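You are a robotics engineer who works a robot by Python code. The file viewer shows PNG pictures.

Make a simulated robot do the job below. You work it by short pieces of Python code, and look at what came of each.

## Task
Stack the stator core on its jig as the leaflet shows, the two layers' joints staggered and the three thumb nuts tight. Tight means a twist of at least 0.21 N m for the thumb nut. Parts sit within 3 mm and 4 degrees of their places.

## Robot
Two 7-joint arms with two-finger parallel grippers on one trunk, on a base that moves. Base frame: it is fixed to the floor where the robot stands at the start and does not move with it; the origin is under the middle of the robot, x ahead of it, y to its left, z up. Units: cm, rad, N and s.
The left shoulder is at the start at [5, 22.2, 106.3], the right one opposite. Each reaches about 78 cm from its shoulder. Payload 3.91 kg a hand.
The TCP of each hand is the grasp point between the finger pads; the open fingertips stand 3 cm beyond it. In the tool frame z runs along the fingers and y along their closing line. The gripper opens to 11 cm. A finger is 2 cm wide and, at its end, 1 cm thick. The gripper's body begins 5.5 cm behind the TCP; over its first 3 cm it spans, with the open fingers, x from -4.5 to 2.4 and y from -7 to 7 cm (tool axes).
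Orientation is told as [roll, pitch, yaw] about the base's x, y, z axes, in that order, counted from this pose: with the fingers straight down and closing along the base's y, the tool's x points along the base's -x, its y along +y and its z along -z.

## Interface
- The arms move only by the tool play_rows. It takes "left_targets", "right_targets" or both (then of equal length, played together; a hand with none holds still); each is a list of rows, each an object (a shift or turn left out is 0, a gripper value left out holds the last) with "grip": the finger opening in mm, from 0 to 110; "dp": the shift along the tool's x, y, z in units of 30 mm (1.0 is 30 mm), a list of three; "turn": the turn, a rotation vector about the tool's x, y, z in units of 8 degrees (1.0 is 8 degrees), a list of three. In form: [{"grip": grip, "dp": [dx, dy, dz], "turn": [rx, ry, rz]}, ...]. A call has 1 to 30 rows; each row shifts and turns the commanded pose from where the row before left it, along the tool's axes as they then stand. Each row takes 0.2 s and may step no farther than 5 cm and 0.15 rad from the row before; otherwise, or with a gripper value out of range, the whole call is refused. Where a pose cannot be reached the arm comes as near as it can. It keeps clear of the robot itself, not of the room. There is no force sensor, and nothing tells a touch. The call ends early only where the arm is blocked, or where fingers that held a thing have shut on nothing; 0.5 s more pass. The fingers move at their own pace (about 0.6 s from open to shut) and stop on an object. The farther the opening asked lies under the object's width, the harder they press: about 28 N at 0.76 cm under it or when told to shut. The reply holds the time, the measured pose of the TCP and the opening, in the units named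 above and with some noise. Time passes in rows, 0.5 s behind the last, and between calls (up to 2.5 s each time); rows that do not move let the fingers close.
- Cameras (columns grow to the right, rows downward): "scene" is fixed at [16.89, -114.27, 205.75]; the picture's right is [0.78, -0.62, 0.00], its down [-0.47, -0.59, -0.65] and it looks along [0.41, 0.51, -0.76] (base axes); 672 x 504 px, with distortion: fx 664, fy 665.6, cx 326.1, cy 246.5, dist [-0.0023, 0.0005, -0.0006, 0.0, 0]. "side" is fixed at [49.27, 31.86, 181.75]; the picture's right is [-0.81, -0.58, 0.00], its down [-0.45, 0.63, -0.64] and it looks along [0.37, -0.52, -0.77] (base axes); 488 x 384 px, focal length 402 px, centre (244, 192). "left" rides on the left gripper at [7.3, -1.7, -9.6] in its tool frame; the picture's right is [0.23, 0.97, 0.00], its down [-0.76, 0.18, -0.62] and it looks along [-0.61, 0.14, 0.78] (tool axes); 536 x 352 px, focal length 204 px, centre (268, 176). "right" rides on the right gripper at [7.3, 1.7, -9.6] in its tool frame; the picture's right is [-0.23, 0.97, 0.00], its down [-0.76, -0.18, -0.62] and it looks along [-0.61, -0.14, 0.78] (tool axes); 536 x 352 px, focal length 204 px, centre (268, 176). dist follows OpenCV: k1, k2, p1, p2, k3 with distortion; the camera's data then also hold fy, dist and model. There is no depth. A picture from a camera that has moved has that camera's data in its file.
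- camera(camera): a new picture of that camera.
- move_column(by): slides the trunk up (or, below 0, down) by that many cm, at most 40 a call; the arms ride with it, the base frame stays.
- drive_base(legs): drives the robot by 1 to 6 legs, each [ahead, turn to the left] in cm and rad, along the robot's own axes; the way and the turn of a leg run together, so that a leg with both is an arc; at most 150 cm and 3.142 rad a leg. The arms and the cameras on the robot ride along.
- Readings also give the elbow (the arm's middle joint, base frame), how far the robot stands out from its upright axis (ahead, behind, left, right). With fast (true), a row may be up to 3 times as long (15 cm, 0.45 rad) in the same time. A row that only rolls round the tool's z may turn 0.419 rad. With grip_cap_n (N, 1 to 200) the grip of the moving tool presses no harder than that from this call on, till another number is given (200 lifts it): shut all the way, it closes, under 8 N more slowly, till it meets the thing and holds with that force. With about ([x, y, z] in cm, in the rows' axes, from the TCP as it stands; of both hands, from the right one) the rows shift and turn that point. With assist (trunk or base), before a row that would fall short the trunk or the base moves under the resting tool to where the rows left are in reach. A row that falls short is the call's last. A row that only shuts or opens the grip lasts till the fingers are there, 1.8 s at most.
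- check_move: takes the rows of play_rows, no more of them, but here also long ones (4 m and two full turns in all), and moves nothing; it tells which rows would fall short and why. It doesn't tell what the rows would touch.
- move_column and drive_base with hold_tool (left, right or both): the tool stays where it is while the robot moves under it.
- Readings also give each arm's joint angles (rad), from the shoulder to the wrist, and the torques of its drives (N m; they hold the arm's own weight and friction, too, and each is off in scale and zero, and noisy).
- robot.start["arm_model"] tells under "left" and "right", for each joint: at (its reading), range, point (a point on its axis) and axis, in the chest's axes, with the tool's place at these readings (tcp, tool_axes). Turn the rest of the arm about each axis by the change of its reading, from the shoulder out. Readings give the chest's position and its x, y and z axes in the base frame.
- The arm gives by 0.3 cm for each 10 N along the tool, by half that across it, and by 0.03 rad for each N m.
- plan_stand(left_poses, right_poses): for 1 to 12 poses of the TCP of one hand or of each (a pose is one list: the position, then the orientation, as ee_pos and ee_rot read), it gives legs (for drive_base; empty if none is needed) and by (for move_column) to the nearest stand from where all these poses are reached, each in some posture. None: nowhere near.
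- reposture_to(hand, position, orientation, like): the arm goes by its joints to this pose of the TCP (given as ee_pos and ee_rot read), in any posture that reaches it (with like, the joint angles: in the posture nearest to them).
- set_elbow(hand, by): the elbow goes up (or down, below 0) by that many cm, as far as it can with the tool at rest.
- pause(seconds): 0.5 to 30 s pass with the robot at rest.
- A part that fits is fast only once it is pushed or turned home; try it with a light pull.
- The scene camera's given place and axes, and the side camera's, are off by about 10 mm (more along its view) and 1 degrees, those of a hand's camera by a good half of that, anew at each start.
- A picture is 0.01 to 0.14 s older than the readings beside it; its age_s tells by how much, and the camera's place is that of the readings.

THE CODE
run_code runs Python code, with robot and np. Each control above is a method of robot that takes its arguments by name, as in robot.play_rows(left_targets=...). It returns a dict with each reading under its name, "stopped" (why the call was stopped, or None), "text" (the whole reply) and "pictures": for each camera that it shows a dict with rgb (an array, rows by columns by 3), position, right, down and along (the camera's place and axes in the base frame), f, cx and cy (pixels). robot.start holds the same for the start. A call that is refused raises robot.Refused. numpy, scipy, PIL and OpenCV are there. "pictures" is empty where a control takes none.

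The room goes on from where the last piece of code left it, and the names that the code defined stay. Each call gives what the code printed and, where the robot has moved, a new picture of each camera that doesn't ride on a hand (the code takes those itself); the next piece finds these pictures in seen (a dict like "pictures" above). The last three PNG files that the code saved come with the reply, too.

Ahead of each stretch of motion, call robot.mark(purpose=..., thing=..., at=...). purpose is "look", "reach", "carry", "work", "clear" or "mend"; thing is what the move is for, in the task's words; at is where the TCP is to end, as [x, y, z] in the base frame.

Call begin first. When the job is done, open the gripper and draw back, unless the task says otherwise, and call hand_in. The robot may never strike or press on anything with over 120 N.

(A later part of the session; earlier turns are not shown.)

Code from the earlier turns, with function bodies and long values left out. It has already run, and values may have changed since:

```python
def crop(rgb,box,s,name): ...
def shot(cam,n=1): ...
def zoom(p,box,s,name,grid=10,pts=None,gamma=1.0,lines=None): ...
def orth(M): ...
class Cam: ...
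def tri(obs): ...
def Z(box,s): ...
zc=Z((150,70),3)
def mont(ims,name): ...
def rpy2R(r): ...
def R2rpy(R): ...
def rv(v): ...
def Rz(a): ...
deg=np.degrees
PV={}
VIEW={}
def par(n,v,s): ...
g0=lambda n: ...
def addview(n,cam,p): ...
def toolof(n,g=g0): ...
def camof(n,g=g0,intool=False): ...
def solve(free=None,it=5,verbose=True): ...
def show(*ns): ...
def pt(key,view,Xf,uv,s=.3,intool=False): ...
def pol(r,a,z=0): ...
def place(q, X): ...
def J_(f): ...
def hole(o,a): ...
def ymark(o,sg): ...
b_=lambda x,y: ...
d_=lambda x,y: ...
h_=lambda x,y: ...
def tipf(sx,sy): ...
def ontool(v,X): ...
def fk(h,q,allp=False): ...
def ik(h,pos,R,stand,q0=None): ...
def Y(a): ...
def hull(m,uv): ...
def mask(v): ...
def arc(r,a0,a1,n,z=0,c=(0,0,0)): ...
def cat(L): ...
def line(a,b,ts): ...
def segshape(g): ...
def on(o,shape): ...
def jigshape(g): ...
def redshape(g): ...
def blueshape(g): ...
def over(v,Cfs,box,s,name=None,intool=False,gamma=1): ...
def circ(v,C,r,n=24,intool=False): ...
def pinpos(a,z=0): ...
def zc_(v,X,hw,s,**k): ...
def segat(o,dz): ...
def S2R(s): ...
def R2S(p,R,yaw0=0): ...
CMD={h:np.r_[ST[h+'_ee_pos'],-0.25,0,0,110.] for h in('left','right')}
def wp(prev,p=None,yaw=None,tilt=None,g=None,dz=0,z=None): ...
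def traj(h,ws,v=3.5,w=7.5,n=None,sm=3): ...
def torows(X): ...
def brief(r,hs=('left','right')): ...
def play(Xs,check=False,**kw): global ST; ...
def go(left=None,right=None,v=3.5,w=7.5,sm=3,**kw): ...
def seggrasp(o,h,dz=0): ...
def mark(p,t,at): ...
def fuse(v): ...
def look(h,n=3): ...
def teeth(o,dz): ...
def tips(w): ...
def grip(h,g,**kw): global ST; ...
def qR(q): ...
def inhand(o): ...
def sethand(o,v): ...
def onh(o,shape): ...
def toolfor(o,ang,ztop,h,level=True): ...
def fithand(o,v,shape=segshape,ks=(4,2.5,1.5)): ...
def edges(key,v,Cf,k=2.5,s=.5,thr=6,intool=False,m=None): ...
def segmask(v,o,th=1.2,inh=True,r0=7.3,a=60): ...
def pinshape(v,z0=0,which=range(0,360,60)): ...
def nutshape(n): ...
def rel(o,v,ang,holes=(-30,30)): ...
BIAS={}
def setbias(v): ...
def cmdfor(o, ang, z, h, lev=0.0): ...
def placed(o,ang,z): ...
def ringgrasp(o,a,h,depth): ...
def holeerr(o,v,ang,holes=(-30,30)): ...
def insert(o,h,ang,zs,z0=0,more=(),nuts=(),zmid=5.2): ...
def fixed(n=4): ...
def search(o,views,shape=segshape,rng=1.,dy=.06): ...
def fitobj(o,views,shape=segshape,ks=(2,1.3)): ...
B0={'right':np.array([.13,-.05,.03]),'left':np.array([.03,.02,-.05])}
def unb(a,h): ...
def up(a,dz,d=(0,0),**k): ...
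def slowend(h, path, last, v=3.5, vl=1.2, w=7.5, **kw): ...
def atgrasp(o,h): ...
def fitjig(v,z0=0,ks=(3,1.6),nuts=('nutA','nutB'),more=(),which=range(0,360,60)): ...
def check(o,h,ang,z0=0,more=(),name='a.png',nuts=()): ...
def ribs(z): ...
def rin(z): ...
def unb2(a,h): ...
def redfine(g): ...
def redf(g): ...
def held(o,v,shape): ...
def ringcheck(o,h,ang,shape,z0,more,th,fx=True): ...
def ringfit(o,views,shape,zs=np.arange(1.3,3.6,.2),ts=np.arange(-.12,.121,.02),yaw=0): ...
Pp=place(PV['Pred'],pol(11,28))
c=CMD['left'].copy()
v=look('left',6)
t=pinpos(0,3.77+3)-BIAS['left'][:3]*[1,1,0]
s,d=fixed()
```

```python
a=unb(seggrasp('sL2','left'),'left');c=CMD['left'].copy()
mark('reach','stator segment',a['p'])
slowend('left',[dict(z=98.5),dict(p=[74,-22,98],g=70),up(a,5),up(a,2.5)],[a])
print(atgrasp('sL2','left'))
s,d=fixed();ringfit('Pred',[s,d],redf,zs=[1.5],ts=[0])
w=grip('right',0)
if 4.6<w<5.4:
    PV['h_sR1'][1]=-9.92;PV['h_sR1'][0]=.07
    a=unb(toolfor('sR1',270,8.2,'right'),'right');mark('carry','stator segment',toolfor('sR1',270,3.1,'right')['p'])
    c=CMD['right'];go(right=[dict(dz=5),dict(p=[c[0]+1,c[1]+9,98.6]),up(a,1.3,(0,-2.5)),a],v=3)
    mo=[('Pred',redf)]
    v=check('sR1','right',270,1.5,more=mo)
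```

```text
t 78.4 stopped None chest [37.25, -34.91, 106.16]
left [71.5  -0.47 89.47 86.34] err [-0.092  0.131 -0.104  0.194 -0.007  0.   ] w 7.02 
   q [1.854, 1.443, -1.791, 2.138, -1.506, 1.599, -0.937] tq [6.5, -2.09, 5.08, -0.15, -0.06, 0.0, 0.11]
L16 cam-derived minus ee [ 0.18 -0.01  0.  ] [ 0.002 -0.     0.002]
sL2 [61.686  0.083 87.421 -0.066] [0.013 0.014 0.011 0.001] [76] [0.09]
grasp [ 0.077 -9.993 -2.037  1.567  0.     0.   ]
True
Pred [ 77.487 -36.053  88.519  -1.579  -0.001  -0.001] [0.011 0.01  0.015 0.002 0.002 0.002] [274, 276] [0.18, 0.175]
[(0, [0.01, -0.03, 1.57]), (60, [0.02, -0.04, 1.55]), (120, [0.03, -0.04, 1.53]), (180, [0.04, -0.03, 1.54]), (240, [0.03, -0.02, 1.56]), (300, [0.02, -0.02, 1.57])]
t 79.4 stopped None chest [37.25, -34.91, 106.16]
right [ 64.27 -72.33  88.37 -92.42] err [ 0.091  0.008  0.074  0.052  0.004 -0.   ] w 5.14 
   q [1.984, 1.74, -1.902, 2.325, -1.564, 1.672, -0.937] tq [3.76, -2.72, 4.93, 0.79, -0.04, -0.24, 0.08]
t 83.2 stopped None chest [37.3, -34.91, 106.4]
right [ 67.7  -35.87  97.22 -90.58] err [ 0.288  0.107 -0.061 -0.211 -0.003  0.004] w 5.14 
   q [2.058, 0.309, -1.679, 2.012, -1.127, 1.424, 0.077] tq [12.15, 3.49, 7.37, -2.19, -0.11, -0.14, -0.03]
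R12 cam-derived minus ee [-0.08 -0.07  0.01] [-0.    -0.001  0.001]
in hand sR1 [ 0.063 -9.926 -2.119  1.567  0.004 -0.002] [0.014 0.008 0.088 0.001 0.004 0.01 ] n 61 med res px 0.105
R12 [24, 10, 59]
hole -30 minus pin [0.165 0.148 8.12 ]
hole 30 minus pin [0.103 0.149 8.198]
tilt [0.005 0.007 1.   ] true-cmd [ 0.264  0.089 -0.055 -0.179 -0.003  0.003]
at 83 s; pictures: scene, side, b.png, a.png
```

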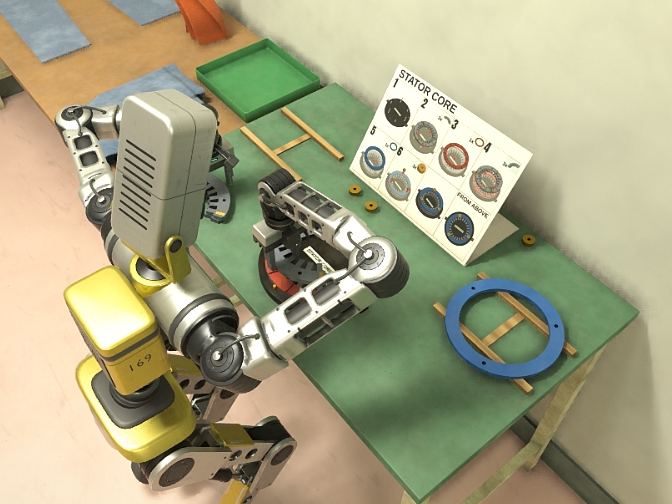

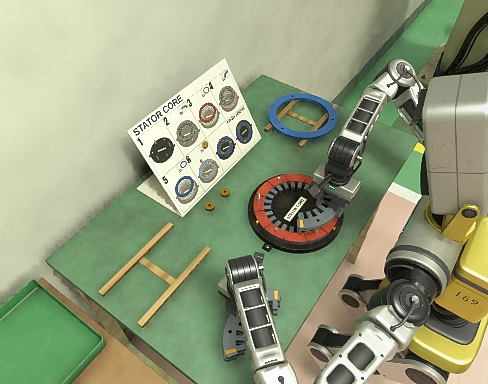

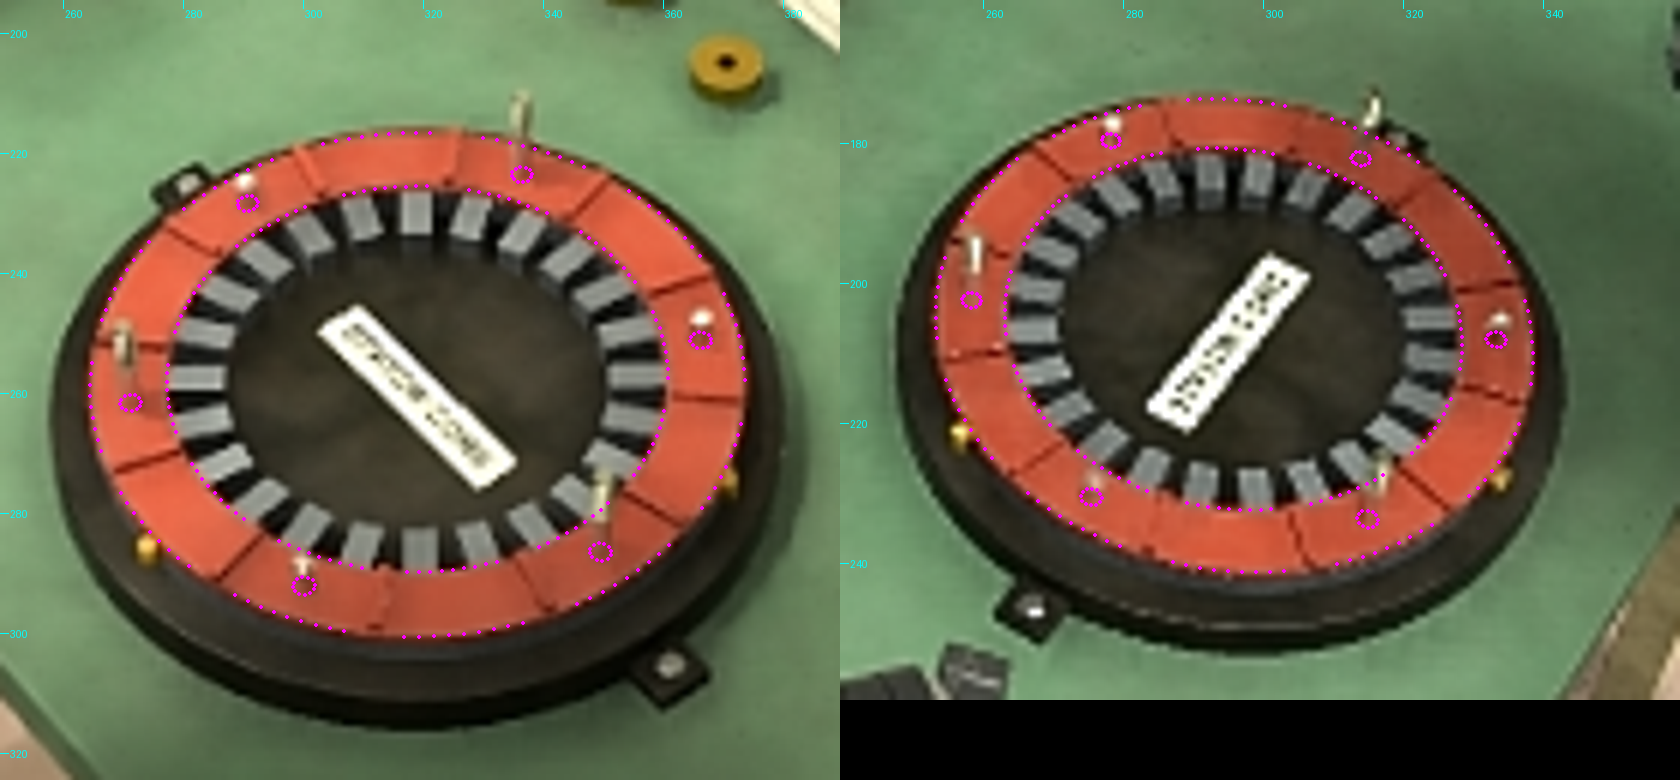

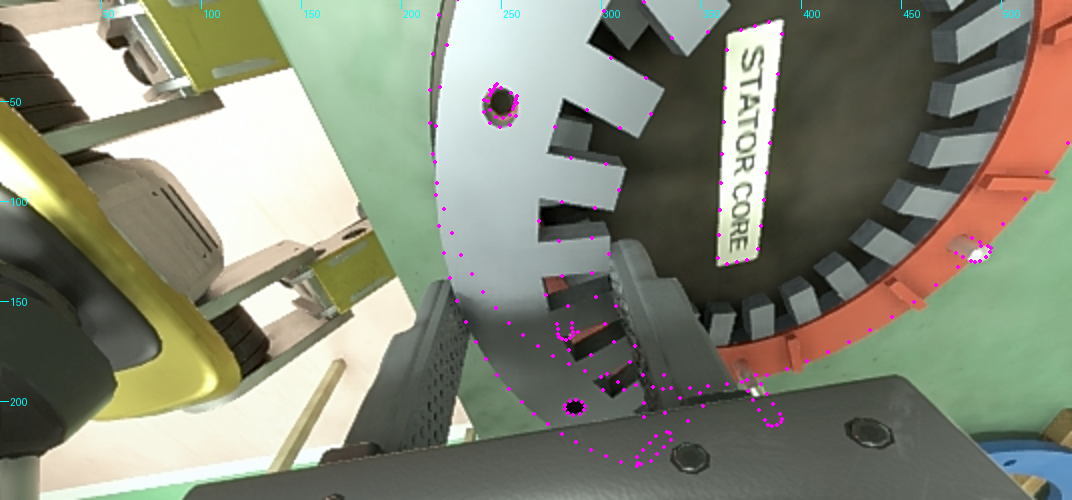

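```python
v=insert('sR1','right',270,3.08,1.5,mo,zmid=5.4)
```

```text
t 84.7 stopped None chest [37.31, -34.9, 106.39]
right [ 67.44 -36.02  95.39 -90.58] err [ 0.158  0.103 -0.032 -0.534  0.001 -0.002] w 5.14 
   q [2.037, 0.312, -1.714, 2.049, -1.169, 1.381, 0.101] tq [11.84, 3.08, 6.48, -1.16, 0.16, 0.17, -0.04]
R13 cam-derived minus ee [-0.04 -0.08  0.03] [-0.002  0.003 -0.   ]
in hand sR1 [ 0.06  -9.926 -2.095  1.567  0.001  0.   ] [0.014 0.008 0.086 0.001 0.004 0.01 ] n 61 med res px 0.095
R13 [25, 11, 49]
hole -30 minus pin [-0.059 -0.031  6.32 ]
hole 30 minus pin [-0.137 -0.03   6.331]
tilt [-0.     0.001  1.   ] true-cmd [ 0.155  0.051 -0.031 -0.572  0.     0.   ]
t 86.3 stopped None chest [37.28, -34.88, 106.4]
right [ 67.52 -36.04  92.37 -89.95] err [ 0.139  0.055  0.193 -0.31   0.002 -0.003] w 5.14 
   q [1.983, 0.298, -1.768, 2.072, -1.253, 1.33, 0.119] tq [10.49, 3.17, 5.21, -0.61, -0.08, 0.13, -0.06]
R14 cam-derived minus ee [-0.13 -0.08  0.14] [-0.002  0.001  0.001]
in hand sR1 [ 0.049 -9.921 -2.035  1.565  0.     0.006] [0.015 0.009 0.09  0.002 0.004 0.01 ] n 59 med res px 0.12
R14 [28, 1, 23]
hole -30 minus pin [-0.053 -0.009  3.289]
hole 30 minus pin [-0.021 -0.009  3.278]
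tilt [-0.009 -0.001  1.   ] true-cmd [ 0.119  0.025  0.17  -0.263  0.001 -0.002]
at 86 s; pictures: scene, side, a.png, b.png
```

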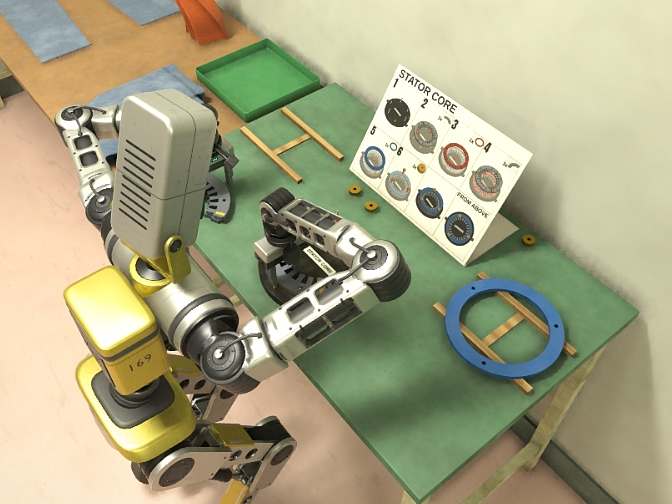

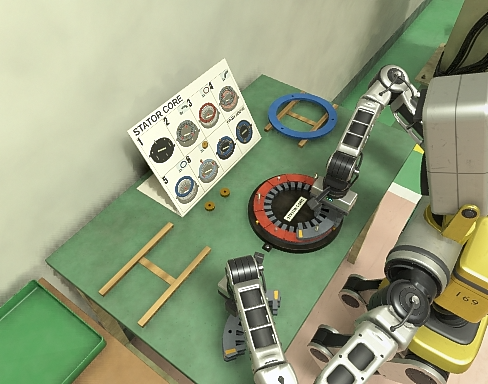

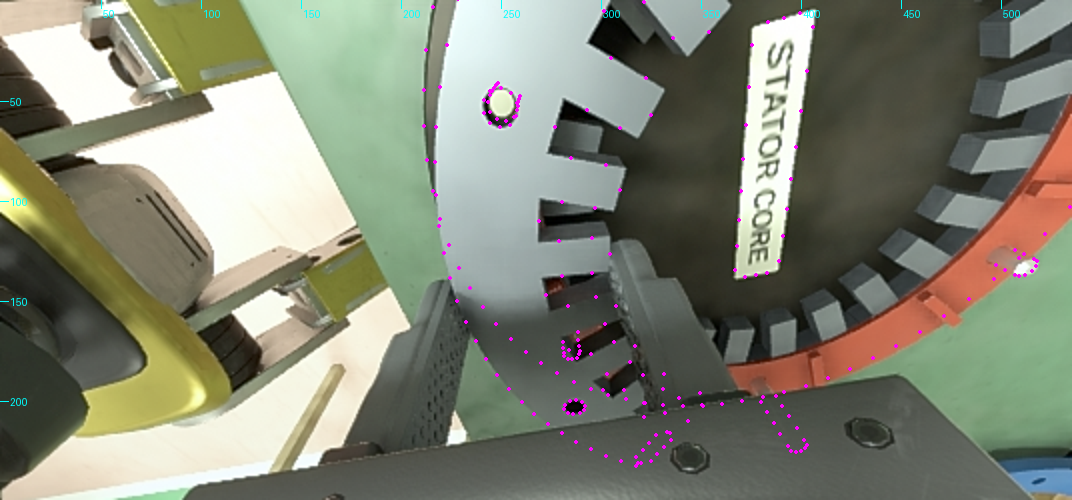

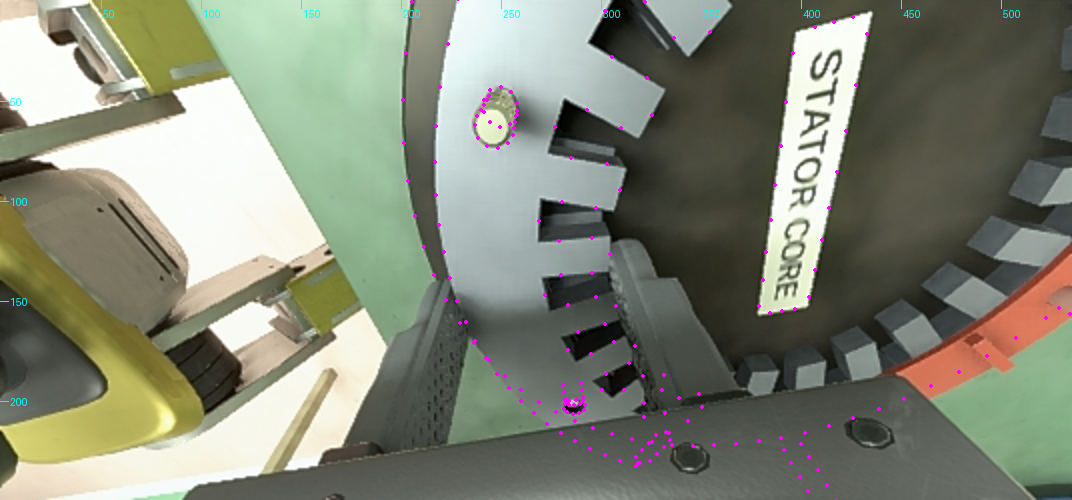

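```python
placed('sR1',270,3.15);show('blue')
ang_b=180-deg(PV['blue'][3])
aB=unb(ringgrasp('blue',ang_b,'right',-1.0),'right');print(aB)
c=CMD['right'].copy()
mark('clear','stator segment',[c[0],c[1],98]);grip('right',68)
mark('reach','blue ring',aB['p'])
slowend('right',[dict(z=98.5),dict(p=[72,-48,98.5]),up(aB,5.5,g=35),up(aB,1.5)],[aB])
v=look('right');fitobj('blue',[v],blueshape,ks=(3,1.5));sethand('blue',v);print(PV['h_blue']);vB=v
s,d=fixed();fitobj('PsR1',[s,d]);print([(place(PV['PsR1'],pol(11,a))-pinpos(270+a)).round(2) for a in(-60,-30,0,30,60)])
w=grip('left',0)
if 4.6<w<5.4:
    PV['h_sL2'][1]=-9.91
    a=unb(toolfor('sL2',30,8.2,'left'),'left');mark('carry','stator segment',toolfor('sL2',30,3.1,'left')['p'])
    c=CMD['left'];go([dict(dz=5),dict(p=[c[0]+2,c[1]-8,99.3],yaw=c[3]-5),up(a,1.5,(-.5,2.5),yaw=a['yaw']+2),a],v=3)
    mo=[('PsR1',segshape)]
    v=check('sL2','left',30,3.1,more=mo)
```

```text
blue [97.1743, -74.6528, 87.4031, 1.3885] +- [0.037, 0.032, 0.059, 0.002]
{'p': array([ 86.014, -74.603,  91.373]), 'yaw': np.float64(-90.0)}
t 86.9 stopped None chest [37.27, -34.91, 106.39]
right [ 67.5  -36.09  92.07 -89.84] err [ 0.119  0.005 -0.107 -0.195  0.002 -0.003] w 6.74 
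   q [1.979, 0.304, -1.772, 2.075, -1.258, 1.326, 0.117] tq [10.55, 2.04, 5.18, -0.72, -0.12, -0.24, 0.1]
t 91.4 stopped None chest [37.27, -34.91, 106.41]
right [ 85.99 -74.75  91.46 -90.3 ] err [-0.024 -0.147  0.087 -0.298 -0.    -0.002] w 3.43 
   q [1.868, 1.047, -1.871, 1.4, -1.421, 1.553, -1.241] tq [11.33, -1.39, 5.89, 0.37, -0.05, -0.27, 0.08]
R15 cam-derived minus ee [ 0.06 -0.01  0.08] [-0.002 -0.001 -0.   ]
blue [ 97.171 -74.65   87.409   1.388] [0.011 0.01  0.015 0.001] [40] [0.145]
[  0.207 -11.14   -4.079  -0.177   0.      0.   ]
PsR1 [ 77.473 -36.052  90.187   3.136   0.001  -0.004] [0.013 0.022 0.083 0.002 0.003 0.01 ] [119, 118] [0.12, 0.12]
[array([-0.  , -0.04,  3.23]), array([ 0.  , -0.05,  3.25]), array([ 0.01, -0.05,  3.26]), array([ 0.02, -0.05,  3.26]), array([ 0.03, -0.04,  3.25])]
t 92.3 stopped None chest [37.27, -34.91, 106.41]
left [71.5  -0.59 89.27 86.34] err [-0.092  0.011 -0.304  0.194 -0.007  0.   ] w 5.14 
   q [1.848, 1.442, -1.792, 2.138, -1.51, 1.593, -0.937] tq [6.92, -1.76, 5.25, -0.29, -0.08, -0.03, 0.12]
t 96.8 stopped None chest [37.32, -34.97, 106.26]
left [ 82.66 -44.61  96.96  29.62] err [ 0.238 -0.006 -0.295 -0.16  -0.001 -0.003] w 5.14 
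   q [1.845, -0.117, -1.623, 1.096, -1.293, 1.618, -1.405] tq [17.26, 3.54, 6.88, -1.8, -0.05, 0.03, 0.14]
L17 cam-derived minus ee [ 0.01 -0.14  0.03] [-0.001  0.     0.001]
in hand sL2 [ 0.047 -9.907 -1.996  1.57   0.003 -0.002] [0.015 0.008 0.063 0.002 0.003 0.008] n 69 med res px 0.09
L17 [21, 11, 64]
hole -30 minus pin [ 0.201 -0.025  8.043]
hole 30 minus pin [ 0.197 -0.019  8.095]
tilt [-0.005  0.     1.   ] true-cmd [ 0.173 -0.029 -0.237 -0.131 -0.    -0.002]
at 97 s; pictures: scene, side, a.png
```

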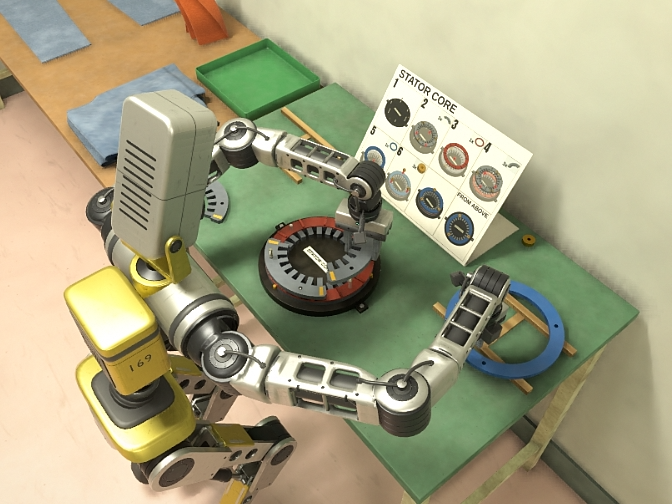

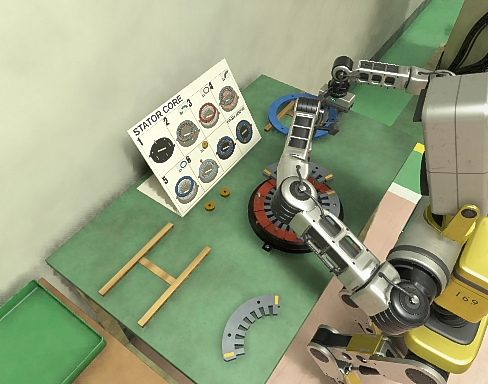

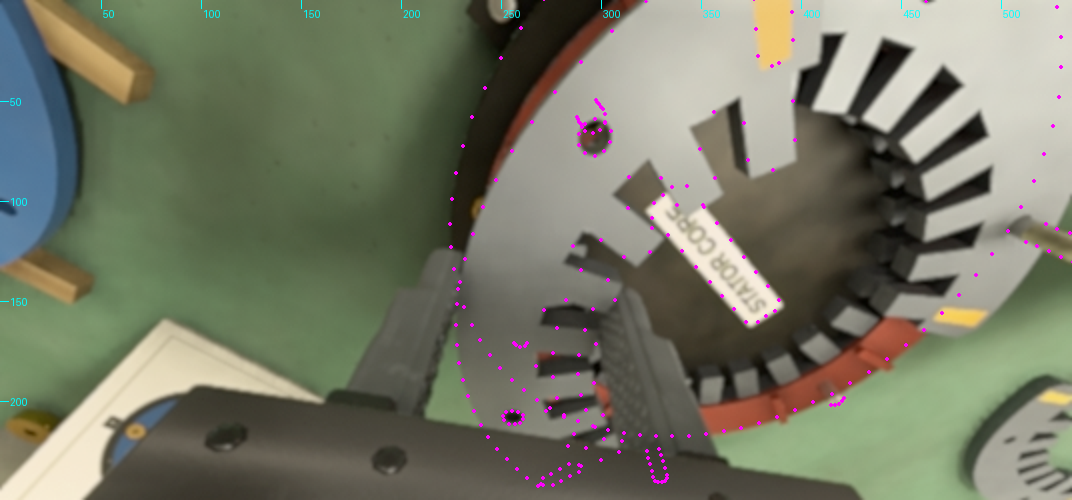

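```python
s,d=fixed()
par('sL1',PV['sL2']-[0,0,1.2,0],[2,2,.05,.2]);search('sL1',[d]);fitobj('sL1',[d]);fitobj('sL1',[d,'L17'])
v=insert('sL2','left',30,3.15,3.2,mo,zmid=5.4)
```

```text
sL1 [61.421  0.882 86.222 -0.104] [0.019 0.033 0.049 0.003] [119] [0.105]
sL1 [61.42   0.873 86.215 -0.103] [0.015 0.024 0.024 0.002] [119, 86] [0.1, 0.105]
t 98.7 stopped None chest [37.32, -34.97, 106.26]
left [ 82.2  -44.56  95.47  29.62] err [-0.019  0.022 -0.016 -0.124  0.    -0.004] w 5.14 
   q [1.819, -0.106, -1.639, 1.131, -1.311, 1.588, -1.386] tq [17.47, 3.47, 7.04, -1.8, -0.02, 0.06, 0.13]
L18 cam-derived minus ee [ 0.22 -0.09 -0.05] [0.    0.001 0.001]
in hand sL2 [ 0.046 -9.907 -1.994  1.57   0.003 -0.   ] [0.015 0.008 0.064 0.002 0.003 0.009] n 69 med res px 0.105
L18 [24, 6, 65]
hole -30 minus pin [-0.065 -0.017  6.442]
hole 30 minus pin [-0.069 -0.01   6.516]
tilt [-0.007 -0.001  1.   ] true-cmd [ 0.102 -0.044 -0.049 -0.097  0.    -0.004]
t 100.4 stopped None chest [37.33, -34.98, 106.26]
left [ 82.18 -44.54  92.16  29.74] err [-0.102  0.029  0.003  0.037 -0.005 -0.001] w 5.14 
   q [1.765, -0.099, -1.674, 1.161, -1.346, 1.534, -1.37] tq [16.06, 2.34, 6.72, -1.44, 0.03, 0.32, 0.08]
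L19 cam-derived minus ee [ 0.2  -0.07  0.08] [ 0.003 -0.001  0.001]
in hand sL2 [ 0.038 -9.905 -2.012  1.569  0.001 -0.003] [0.015 0.008 0.062 0.002 0.003 0.008] n 68 med res px 0.095
L19 [26, 5, 49]
hole -30 minus pin [-0.041 -0.023  3.257]
hole 30 minus pin [-0.048 -0.012  3.262]
tilt [-0.004  0.005  1.   ] true-cmd [ 0.07  -0.05   0.057  0.036 -0.003 -0.001]
at 100 s; pictures: scene, side, a.png, b.png
```

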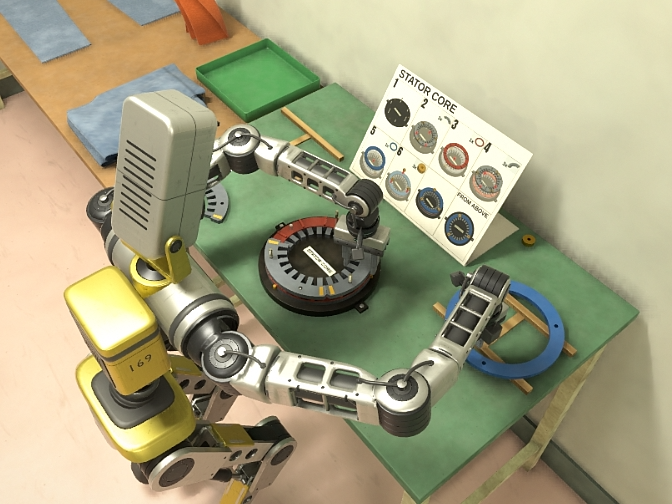

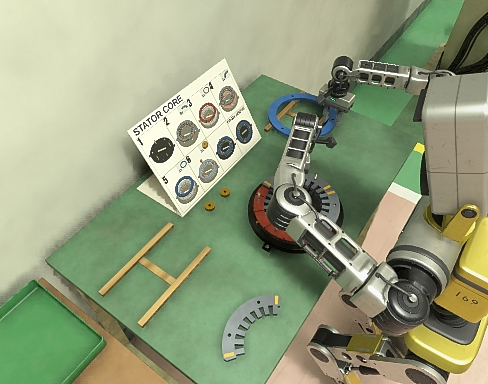

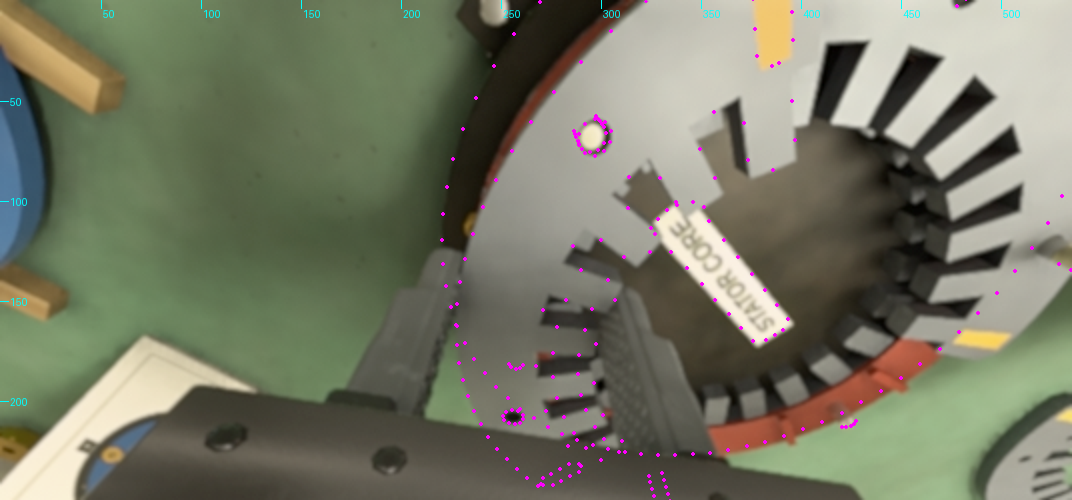

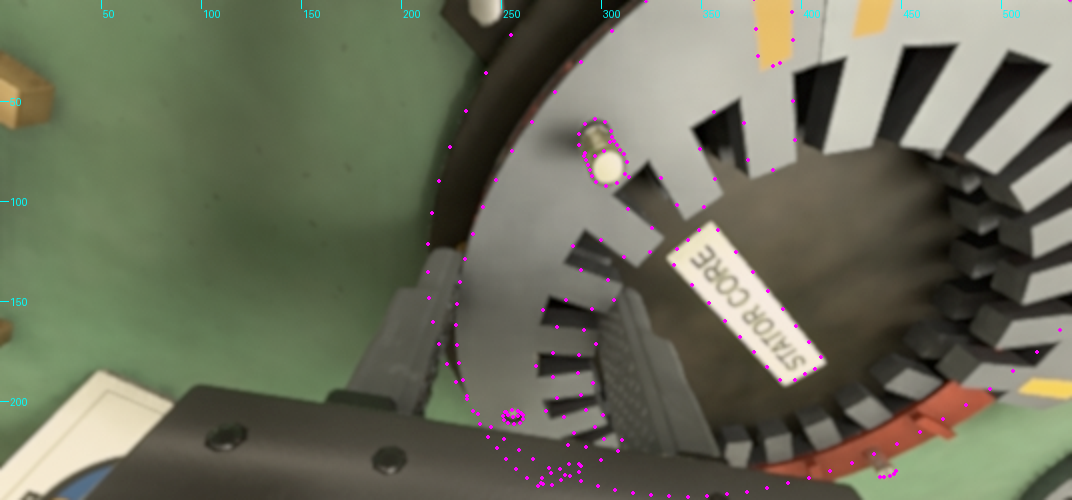

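```python
placed('sL2',30,3.25);B0['left']=np.array([0,.03,-.15])
a=unb(seggrasp('sL1','left',.05),'left');c=CMD['left'].copy()
mark('clear','stator segment',[c[0],c[1],98]);grip('left',70)
mark('reach','stator segment',a['p'])
slowend('left',[dict(z=98.5),dict(p=[76,-22,98.3],yaw=62),up(a,5),up(a,2.5)],[a])
if atgrasp('sL1','left'):
  w=grip('left',0)
  if 4.6<w<5.4:
    PV['h_sL1'][1]=-9.91;B0['left']=np.array([.1,0,-.15])
    a=unb(toolfor('sL1',150,8.2,'left'),'left');mark('carry','stator segment',toolfor('sL1',150,3.2,'left')['p'])
    c=CMD['left'];go([dict(dz=6),dict(p=[c[0]+2,c[1]-5,99.3],yaw=c[3]+10),up(a,1.5,(-.8,2.3),yaw=a['yaw']-3),a],v=3)
    mo=[('PsR1',segshape),('PsL2',segshape)]
    v=check('sL1','left',150,3.2,more=mo,nuts=('nutA','nutB'))
```

```text
t 101.9 stopped None chest [37.28, -34.96, 106.26]
left [ 82.19 -44.55  92.06  29.79] err [-0.092  0.019 -0.097  0.094 -0.003 -0.001] w 6.95 
   q [1.763, -0.101, -1.676, 1.161, -1.347, 1.532, -1.372] tq [14.19, 2.45, 5.19, -0.87, -0.02, 0.05, 0.13]
t 106.4 stopped None chest [37.3, -34.91, 106.33]
left [71.3  -0.15 88.36 83.77] err [-0.017  0.034 -0.155 -0.306 -0.    -0.003] w 6.95 
   q [1.792, 1.463, -1.768, 2.149, -1.539, 1.576, -0.99] tq [6.18, -0.7, 5.01, 0.16, -0.07, -0.03, 0.1]
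L20 cam-derived minus ee [-0.03 -0.11  0.08] [ 0.002 -0.     0.003]
sL1 [61.415  0.848 86.217 -0.102] [0.011 0.019 0.01  0.001] [84] [0.09]
grasp [ 0.094 -9.947 -2.173  1.577  0.     0.   ]
t 107.7 stopped None chest [37.3, -34.91, 106.33]
left [71.27 -0.15 88.36 84.17] err [-0.047  0.034 -0.155  0.095 -0.001 -0.001] w 5.15 
   q [1.792, 1.463, -1.766, 2.149, -1.539, 1.576, -0.984] tq [6.59, -1.3, 5.1, 0.01, -0.03, 0.01, 0.08]
t 111.7 stopped None chest [37.46, -34.99, 106.26]
left [ 82.2  -27.21  97.49 149.2 ] err [-0.154  0.249 -0.001 -0.018  0.001 -0.002] w 5.14 
   q [1.967, 0.435, -1.761, 1.606, -1.216, 1.545, 0.599] tq [16.72, 1.68, 8.04, -2.54, 0.04, 0.04, 0.1]
L21 cam-derived minus ee [ 0.05 -0.15  0.15] [-0.001  0.001 -0.001]
in hand sL1 [ 0.05  -9.903 -2.189  1.573 -0.001  0.001] [0.016 0.008 0.061 0.002 0.003 0.008] n 70 med res px 0.145
L21 [25, 9, 0, 0, 60, 67]
hole -30 minus pin [-0.275  0.054  8.392]
hole 30 minus pin [-0.253  0.092  8.367]
tilt [-0.002  0.002  1.   ] true-cmd [-0.163  0.063  0.059 -0.011 -0.    -0.001]
at 112 s; pictures: scene, side, a.png
```

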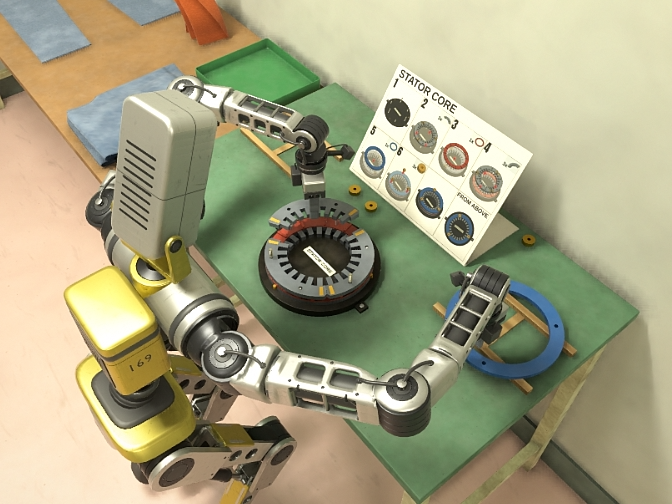

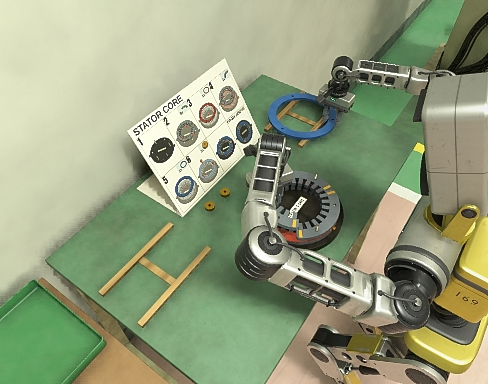

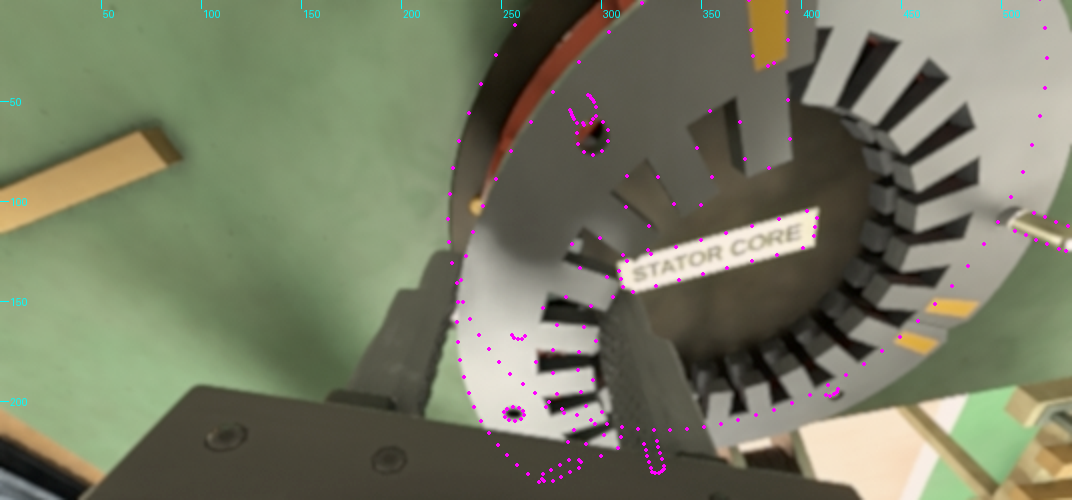

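```python
v=insert('sL1','left',150,3.15,3.2,mo,zmid=5.4)
```

```text
t 113.1 stopped None chest [37.44, -34.99, 106.26]
left [ 82.56 -27.41  95.51 149.08] err [-0.056  0.121  0.098 -0.359 -0.001 -0.001] w 5.14 
   q [1.929, 0.433, -1.78, 1.609, -1.25, 1.508, 0.595] tq [16.07, 1.83, 7.64, -2.84, -0.42, -0.16, 0.2]
L22 cam-derived minus ee [ 0.15  0.   -0.03] [ 0.001  0.002 -0.001]
in hand sL1 [ 0.026 -9.909 -2.25   1.573 -0.041 -0.003] [0.018 0.009 0.054 0.002 0.003 0.007] n 67 med res px 0.155
L22 [24, 4, 58, 66]
hole -30 minus pin [0.07  0.006 6.477]
hole 30 minus pin [0.118 0.068 6.025]
tilt [-0.037  0.019  0.999] true-cmd [-0.04   0.091  0.03  -0.409 -0.    -0.   ]
t 114.7 stopped None chest [37.44, -34.99, 106.28]
left [ 82.62 -27.54  92.43 149.48] err [ 0.122  0.016  0.119 -0.362  0.002  0.002] w 5.14 
   q [1.887, 0.431, -1.819, 1.628, -1.288, 1.449, 0.616] tq [15.14, 1.48, 7.29, -1.7, -0.2, -0.08, 0.19]
L23 cam-derived minus ee [0.11 0.06 0.04] [-0.001  0.    -0.001]
in hand sL1 [ 0.07  -9.898 -2.202  1.577 -0.005  0.003] [0.017 0.009 0.063 0.002 0.003 0.008] n 67 med res px 0.11
L23 [22, 2, 46, 50]
hole -30 minus pin [ 0.103 -0.004  3.258]
hole 30 minus pin [ 0.084 -0.038  3.236]
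tilt [-0.     0.004  1.   ] true-cmd [ 0.067  0.051  0.135 -0.416  0.001  0.003]
at 115 s; pictures: scene, side, a.png, b.png
```

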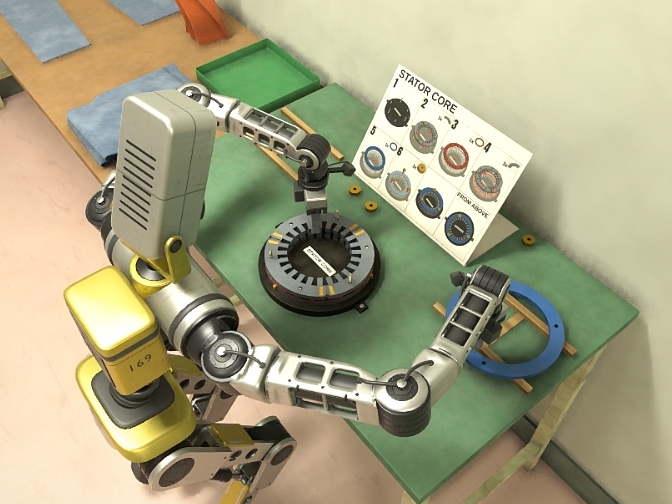

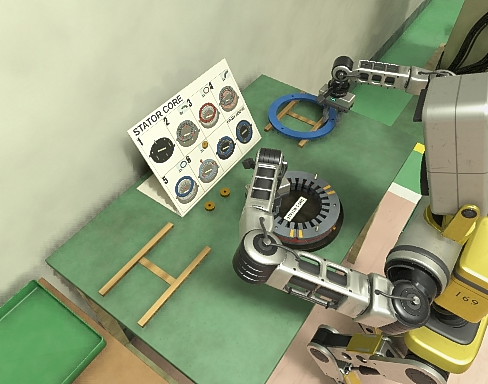

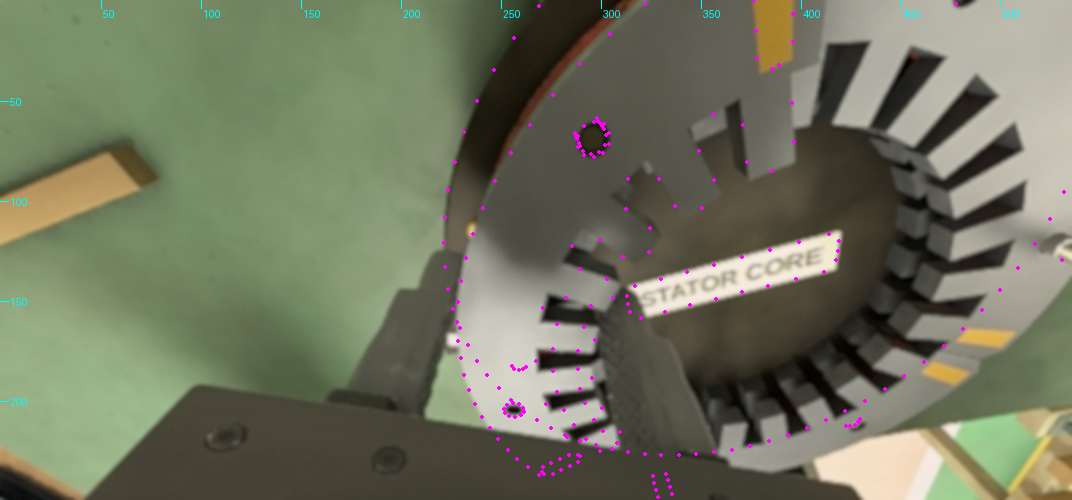

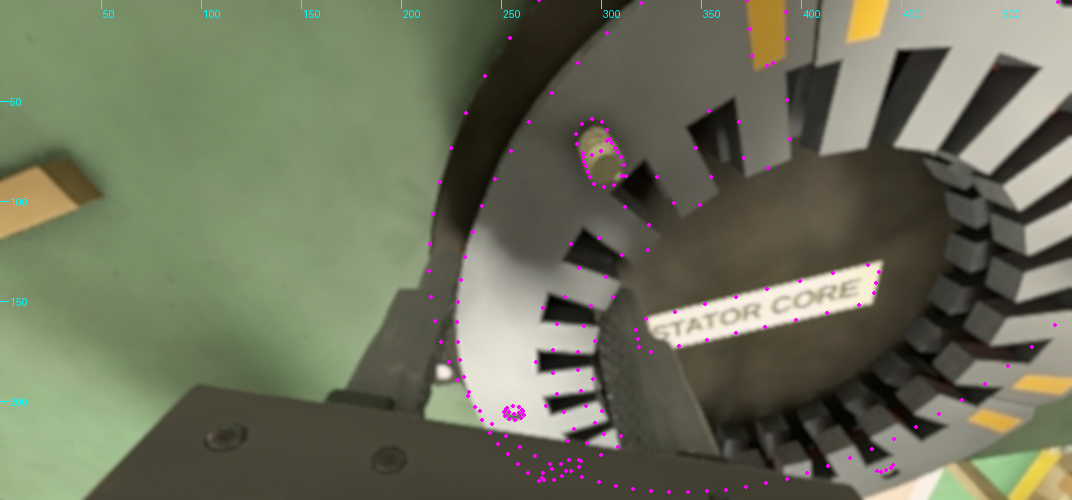

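```python
placed('sL1',150,3.25);c=CMD['left'].copy()
mark('clear','stator segment',[92,-18,97]);grip('left',68)
path=[dict(z=97.5),dict(p=[84,-24,98.5],yaw=165),dict(p=[92,-18,97],yaw=268,g=46)]
go(path,w=8.2,check=True);go(path,w=8.2)
s,d=fixed()
for o,an in (('PsR1',270),('PsL2',30),('PsL1',150)):
    fitobj(o,[s,d]);print([(place(PV[o],pol(11,a))-pinpos(an+a)).round(2) for a in(-60,0,60)])
mont([zoom(VIEW[s]['p'],(250,200,390,325),6,None),zoom(VIEW[d]['p'],(240,160,352,260),7,None)],'b.png')
v=look('right');fitobj('blue',[v],blueshape,ks=(3,1.5));setbias(v);print(BIAS['right'])
c=camof('S0');print([c.atz(zc(*u),86.55) for u in [(849,709),(866,697),(1131,967),(1149,954)]])
a=ringgrasp('blue',ang_b,'right',.8);mark('reach','blue ring',a['p'])
go(right=[up(unb2(a,'right'),1.2),unb2(a,'right')],v=.6,sm=1)
v=look('right');fitobj('blue',[v],blueshape,ks=(3,1.5));sethand('blue',v);print(PV['h_blue'])
over(v,[on('blue',blueshape)],(100,0,536,250),3,'a.png')
```

```text
t 115.3 stopped None chest [37.42, -34.99, 106.28]
left [ 82.56 -27.51  92.31 149.94] err [ 0.062  0.046 -0.001  0.096  0.002  0.002] w 6.73 
   q [1.883, 0.431, -1.819, 1.627, -1.292, 1.449, 0.625] tq [13.48, 0.83, 5.16, -1.16, -0.14, -0.06, 0.14]
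18 every row is in reach
t 119.4 stopped None chest [37.3, -34.93, 106.42]
left [ 91.93 -17.82  96.96 267.87] err [-0.07   0.18  -0.04  -0.132 -0.005  0.003] w 4.55 
   q [2.007, 0.438, -2.023, 1.19, -1.108, 1.494, 2.18] tq [14.39, 0.46, 4.51, -2.44, -0.13, 0.1, 0.06]
PsR1 [ 77.471 -36.048  90.2     3.137   0.     -0.002] [0.004 0.007 0.017 0.001 0.001 0.002] [119, 119] [0.1, 0.1]
[array([-0.02, -0.04,  3.24]), array([ 0.01, -0.06,  3.26]), array([ 0.04, -0.04,  3.25])]
PsL2 [ 77.427 -36.044  90.214  -1.054  -0.001  -0.001] [0.007 0.008 0.022 0.001 0.001 0.003] [119, 118] [0.1, 0.1]
[array([-0.03, -0.02,  3.26]), array([-0.03, -0.02,  3.26]), array([-0.04, -0.02,  3.25])]
PsL1 [ 77.537 -36.05   90.204   1.042  -0.     -0.001] [0.024 0.017 0.07  0.002 0.003 0.008] [113, 114] [0.1, 0.125]
[array([ 0.07, -0.  ,  3.24]), array([ 0.05, -0.02,  3.25]), array([ 0.05, -0.04,  3.24])]
R16 cam-derived minus ee [ 0.05 -0.01  0.08] [-0.001 -0.001 -0.001]
blue [ 97.171 -74.648  87.412   1.388] [0.007 0.008 0.01  0.001] [40] [0.105]
[ 0.002 -0.184  0.089 -0.331 -0.001 -0.002]
[array([ 89.21 , -61.365,  86.55 ]), array([ 90.947, -61.374,  86.55 ]), array([ 89.058, -88.023,  86.55 ]), array([ 90.742, -88.141,  86.55 ])]
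t 120.5 stopped None chest [37.3, -34.93, 106.42]
right [ 86.21 -74.57  89.51 -89.84] err [ 0.071 -0.111 -0.013 -0.142  0.    -0.003] w 3.43 
   q [1.826, 1.045, -1.876, 1.405, -1.433, 1.506, -1.243] tq [11.27, -0.62, 5.73, 0.62, -0.11, -0.28, 0.07]
R17 cam-derived minus ee [-0.04 -0.2   0.  ] [-0.002 -0.     0.001]
blue [ 97.171 -74.648  87.413   1.388] [0.005 0.007 0.008 0.001] [28] [0.145]
[ -0.057 -10.997  -2.071  -0.187   0.      0.   ]
at 120 s; pictures: scene, side, b.png, a.png
```

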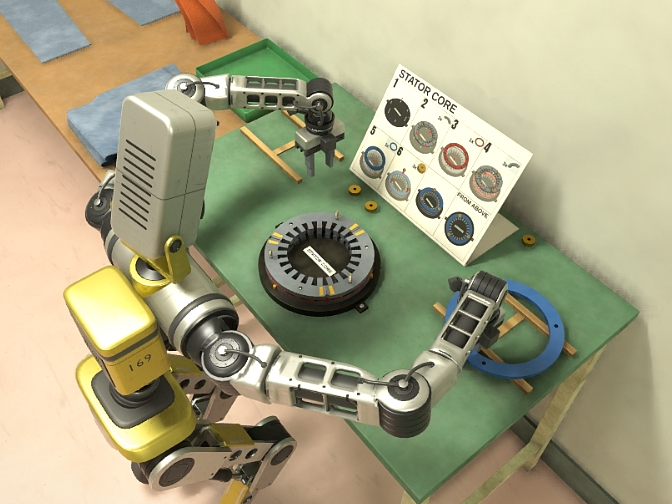

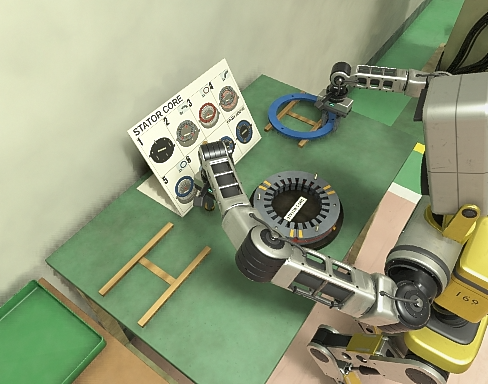

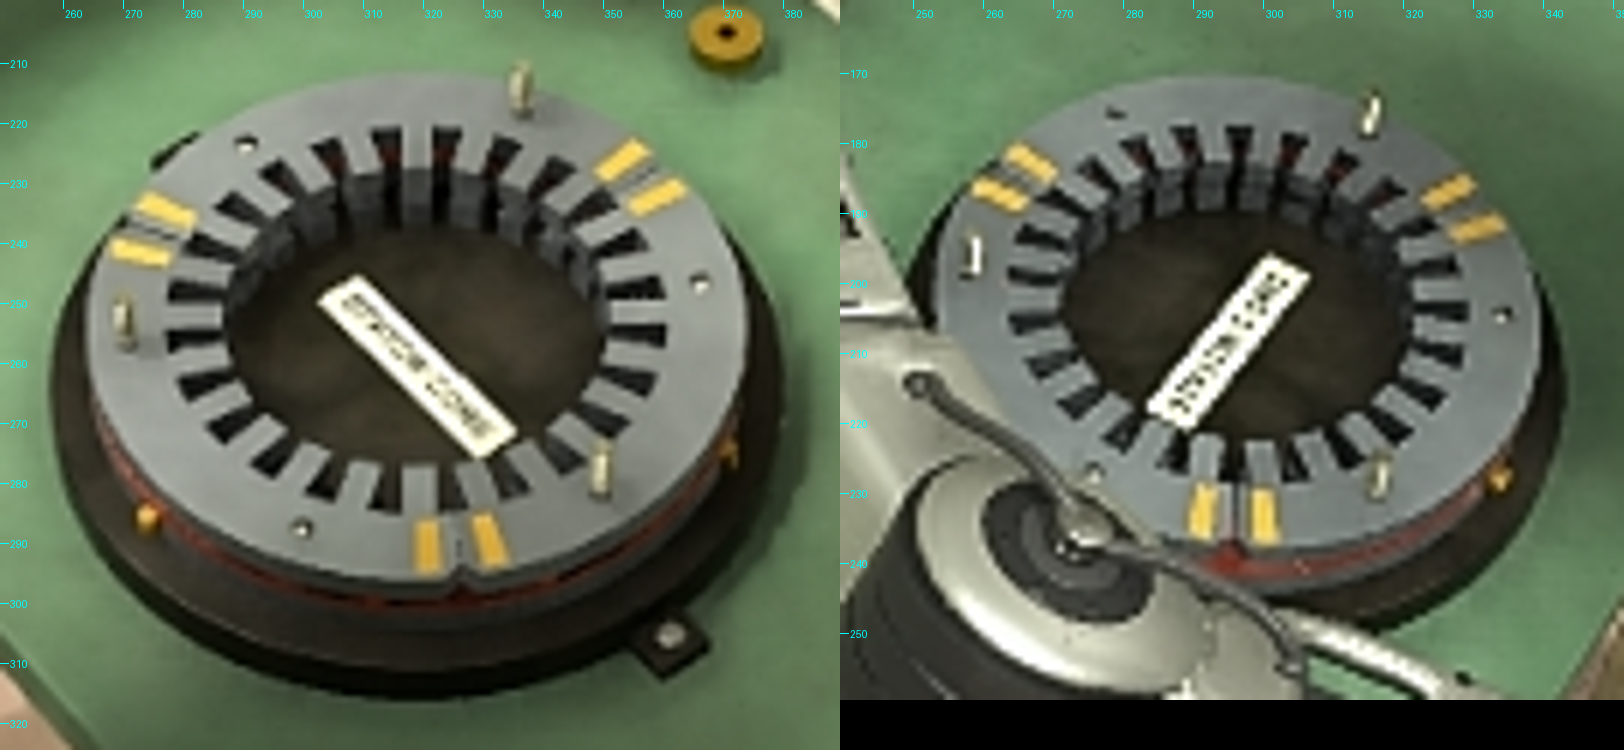

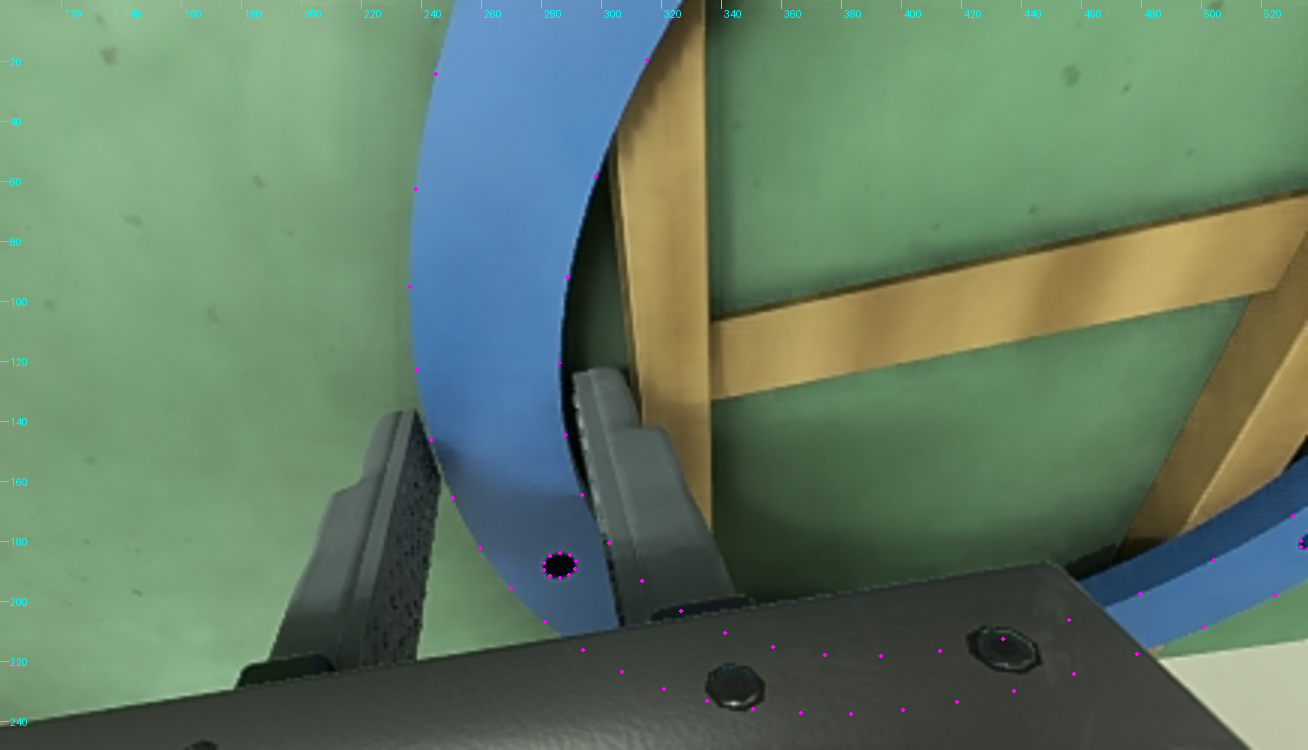

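```python
def bluef(g): d=g('blued');return cat([arc(d[0],0,357.5,144),arc(d[1],0,357.5,144)]+[arc(d[2],0,337.5,16,0,pol(g('Rb')[0],a)) for a in range(0,360,120)])
w=grip('right',0)
mark('carry','blue ring',PV['jig'][:3]+pol(11,250,6.1))
go(right=[dict(dz=2.5)],v=.9,sm=2)
v=look('right');fithand('blue',v,bluef,ks=(5,3,1.5))
over(v,[onh('blue',bluef)],(100,0,536,250),3,'a.png',intool=True)
s,d=fixed();mont([over(s,[held('blue',v,bluef)],(430,260,590,400),5),over(d,[held('blue',v,bluef)],(255,75,355,155),8)],'b.png')
```

```text
t 121.0 stopped None chest [37.3, -34.93, 106.42]
right [ 86.2  -74.57  89.5  -89.84] err [ 0.061 -0.111 -0.023 -0.142  0.    -0.003] w 2.95 
   q [1.826, 1.045, -1.876, 1.405, -1.433, 1.506, -1.243] tq [11.81, -1.64, 5.63, 0.08, -0.07, -0.22, 0.04]
t 122.2 stopped None chest [37.34, -34.96, 106.42]
right [ 86.1  -74.58  91.92 -89.84] err [-0.039 -0.121 -0.103 -0.142 -0.     0.005] w 3.03 
   q [1.866, 1.04, -1.854, 1.398, -1.421, 1.574, -1.243] tq [14.73, -1.51, 7.66, -0.17, -0.23, -0.62, 0.08]
R18 cam-derived minus ee [-0.06  0.03  0.12] [-0.001 -0.003  0.001]
in hand blue [  0.142 -11.08   -2.245  -0.184   0.002   0.023] [0.03  0.014 0.042 0.003 0.003 0.007] n 52 med res px 0.2
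at 122 s; pictures: scene, side, a.png, b.png
```

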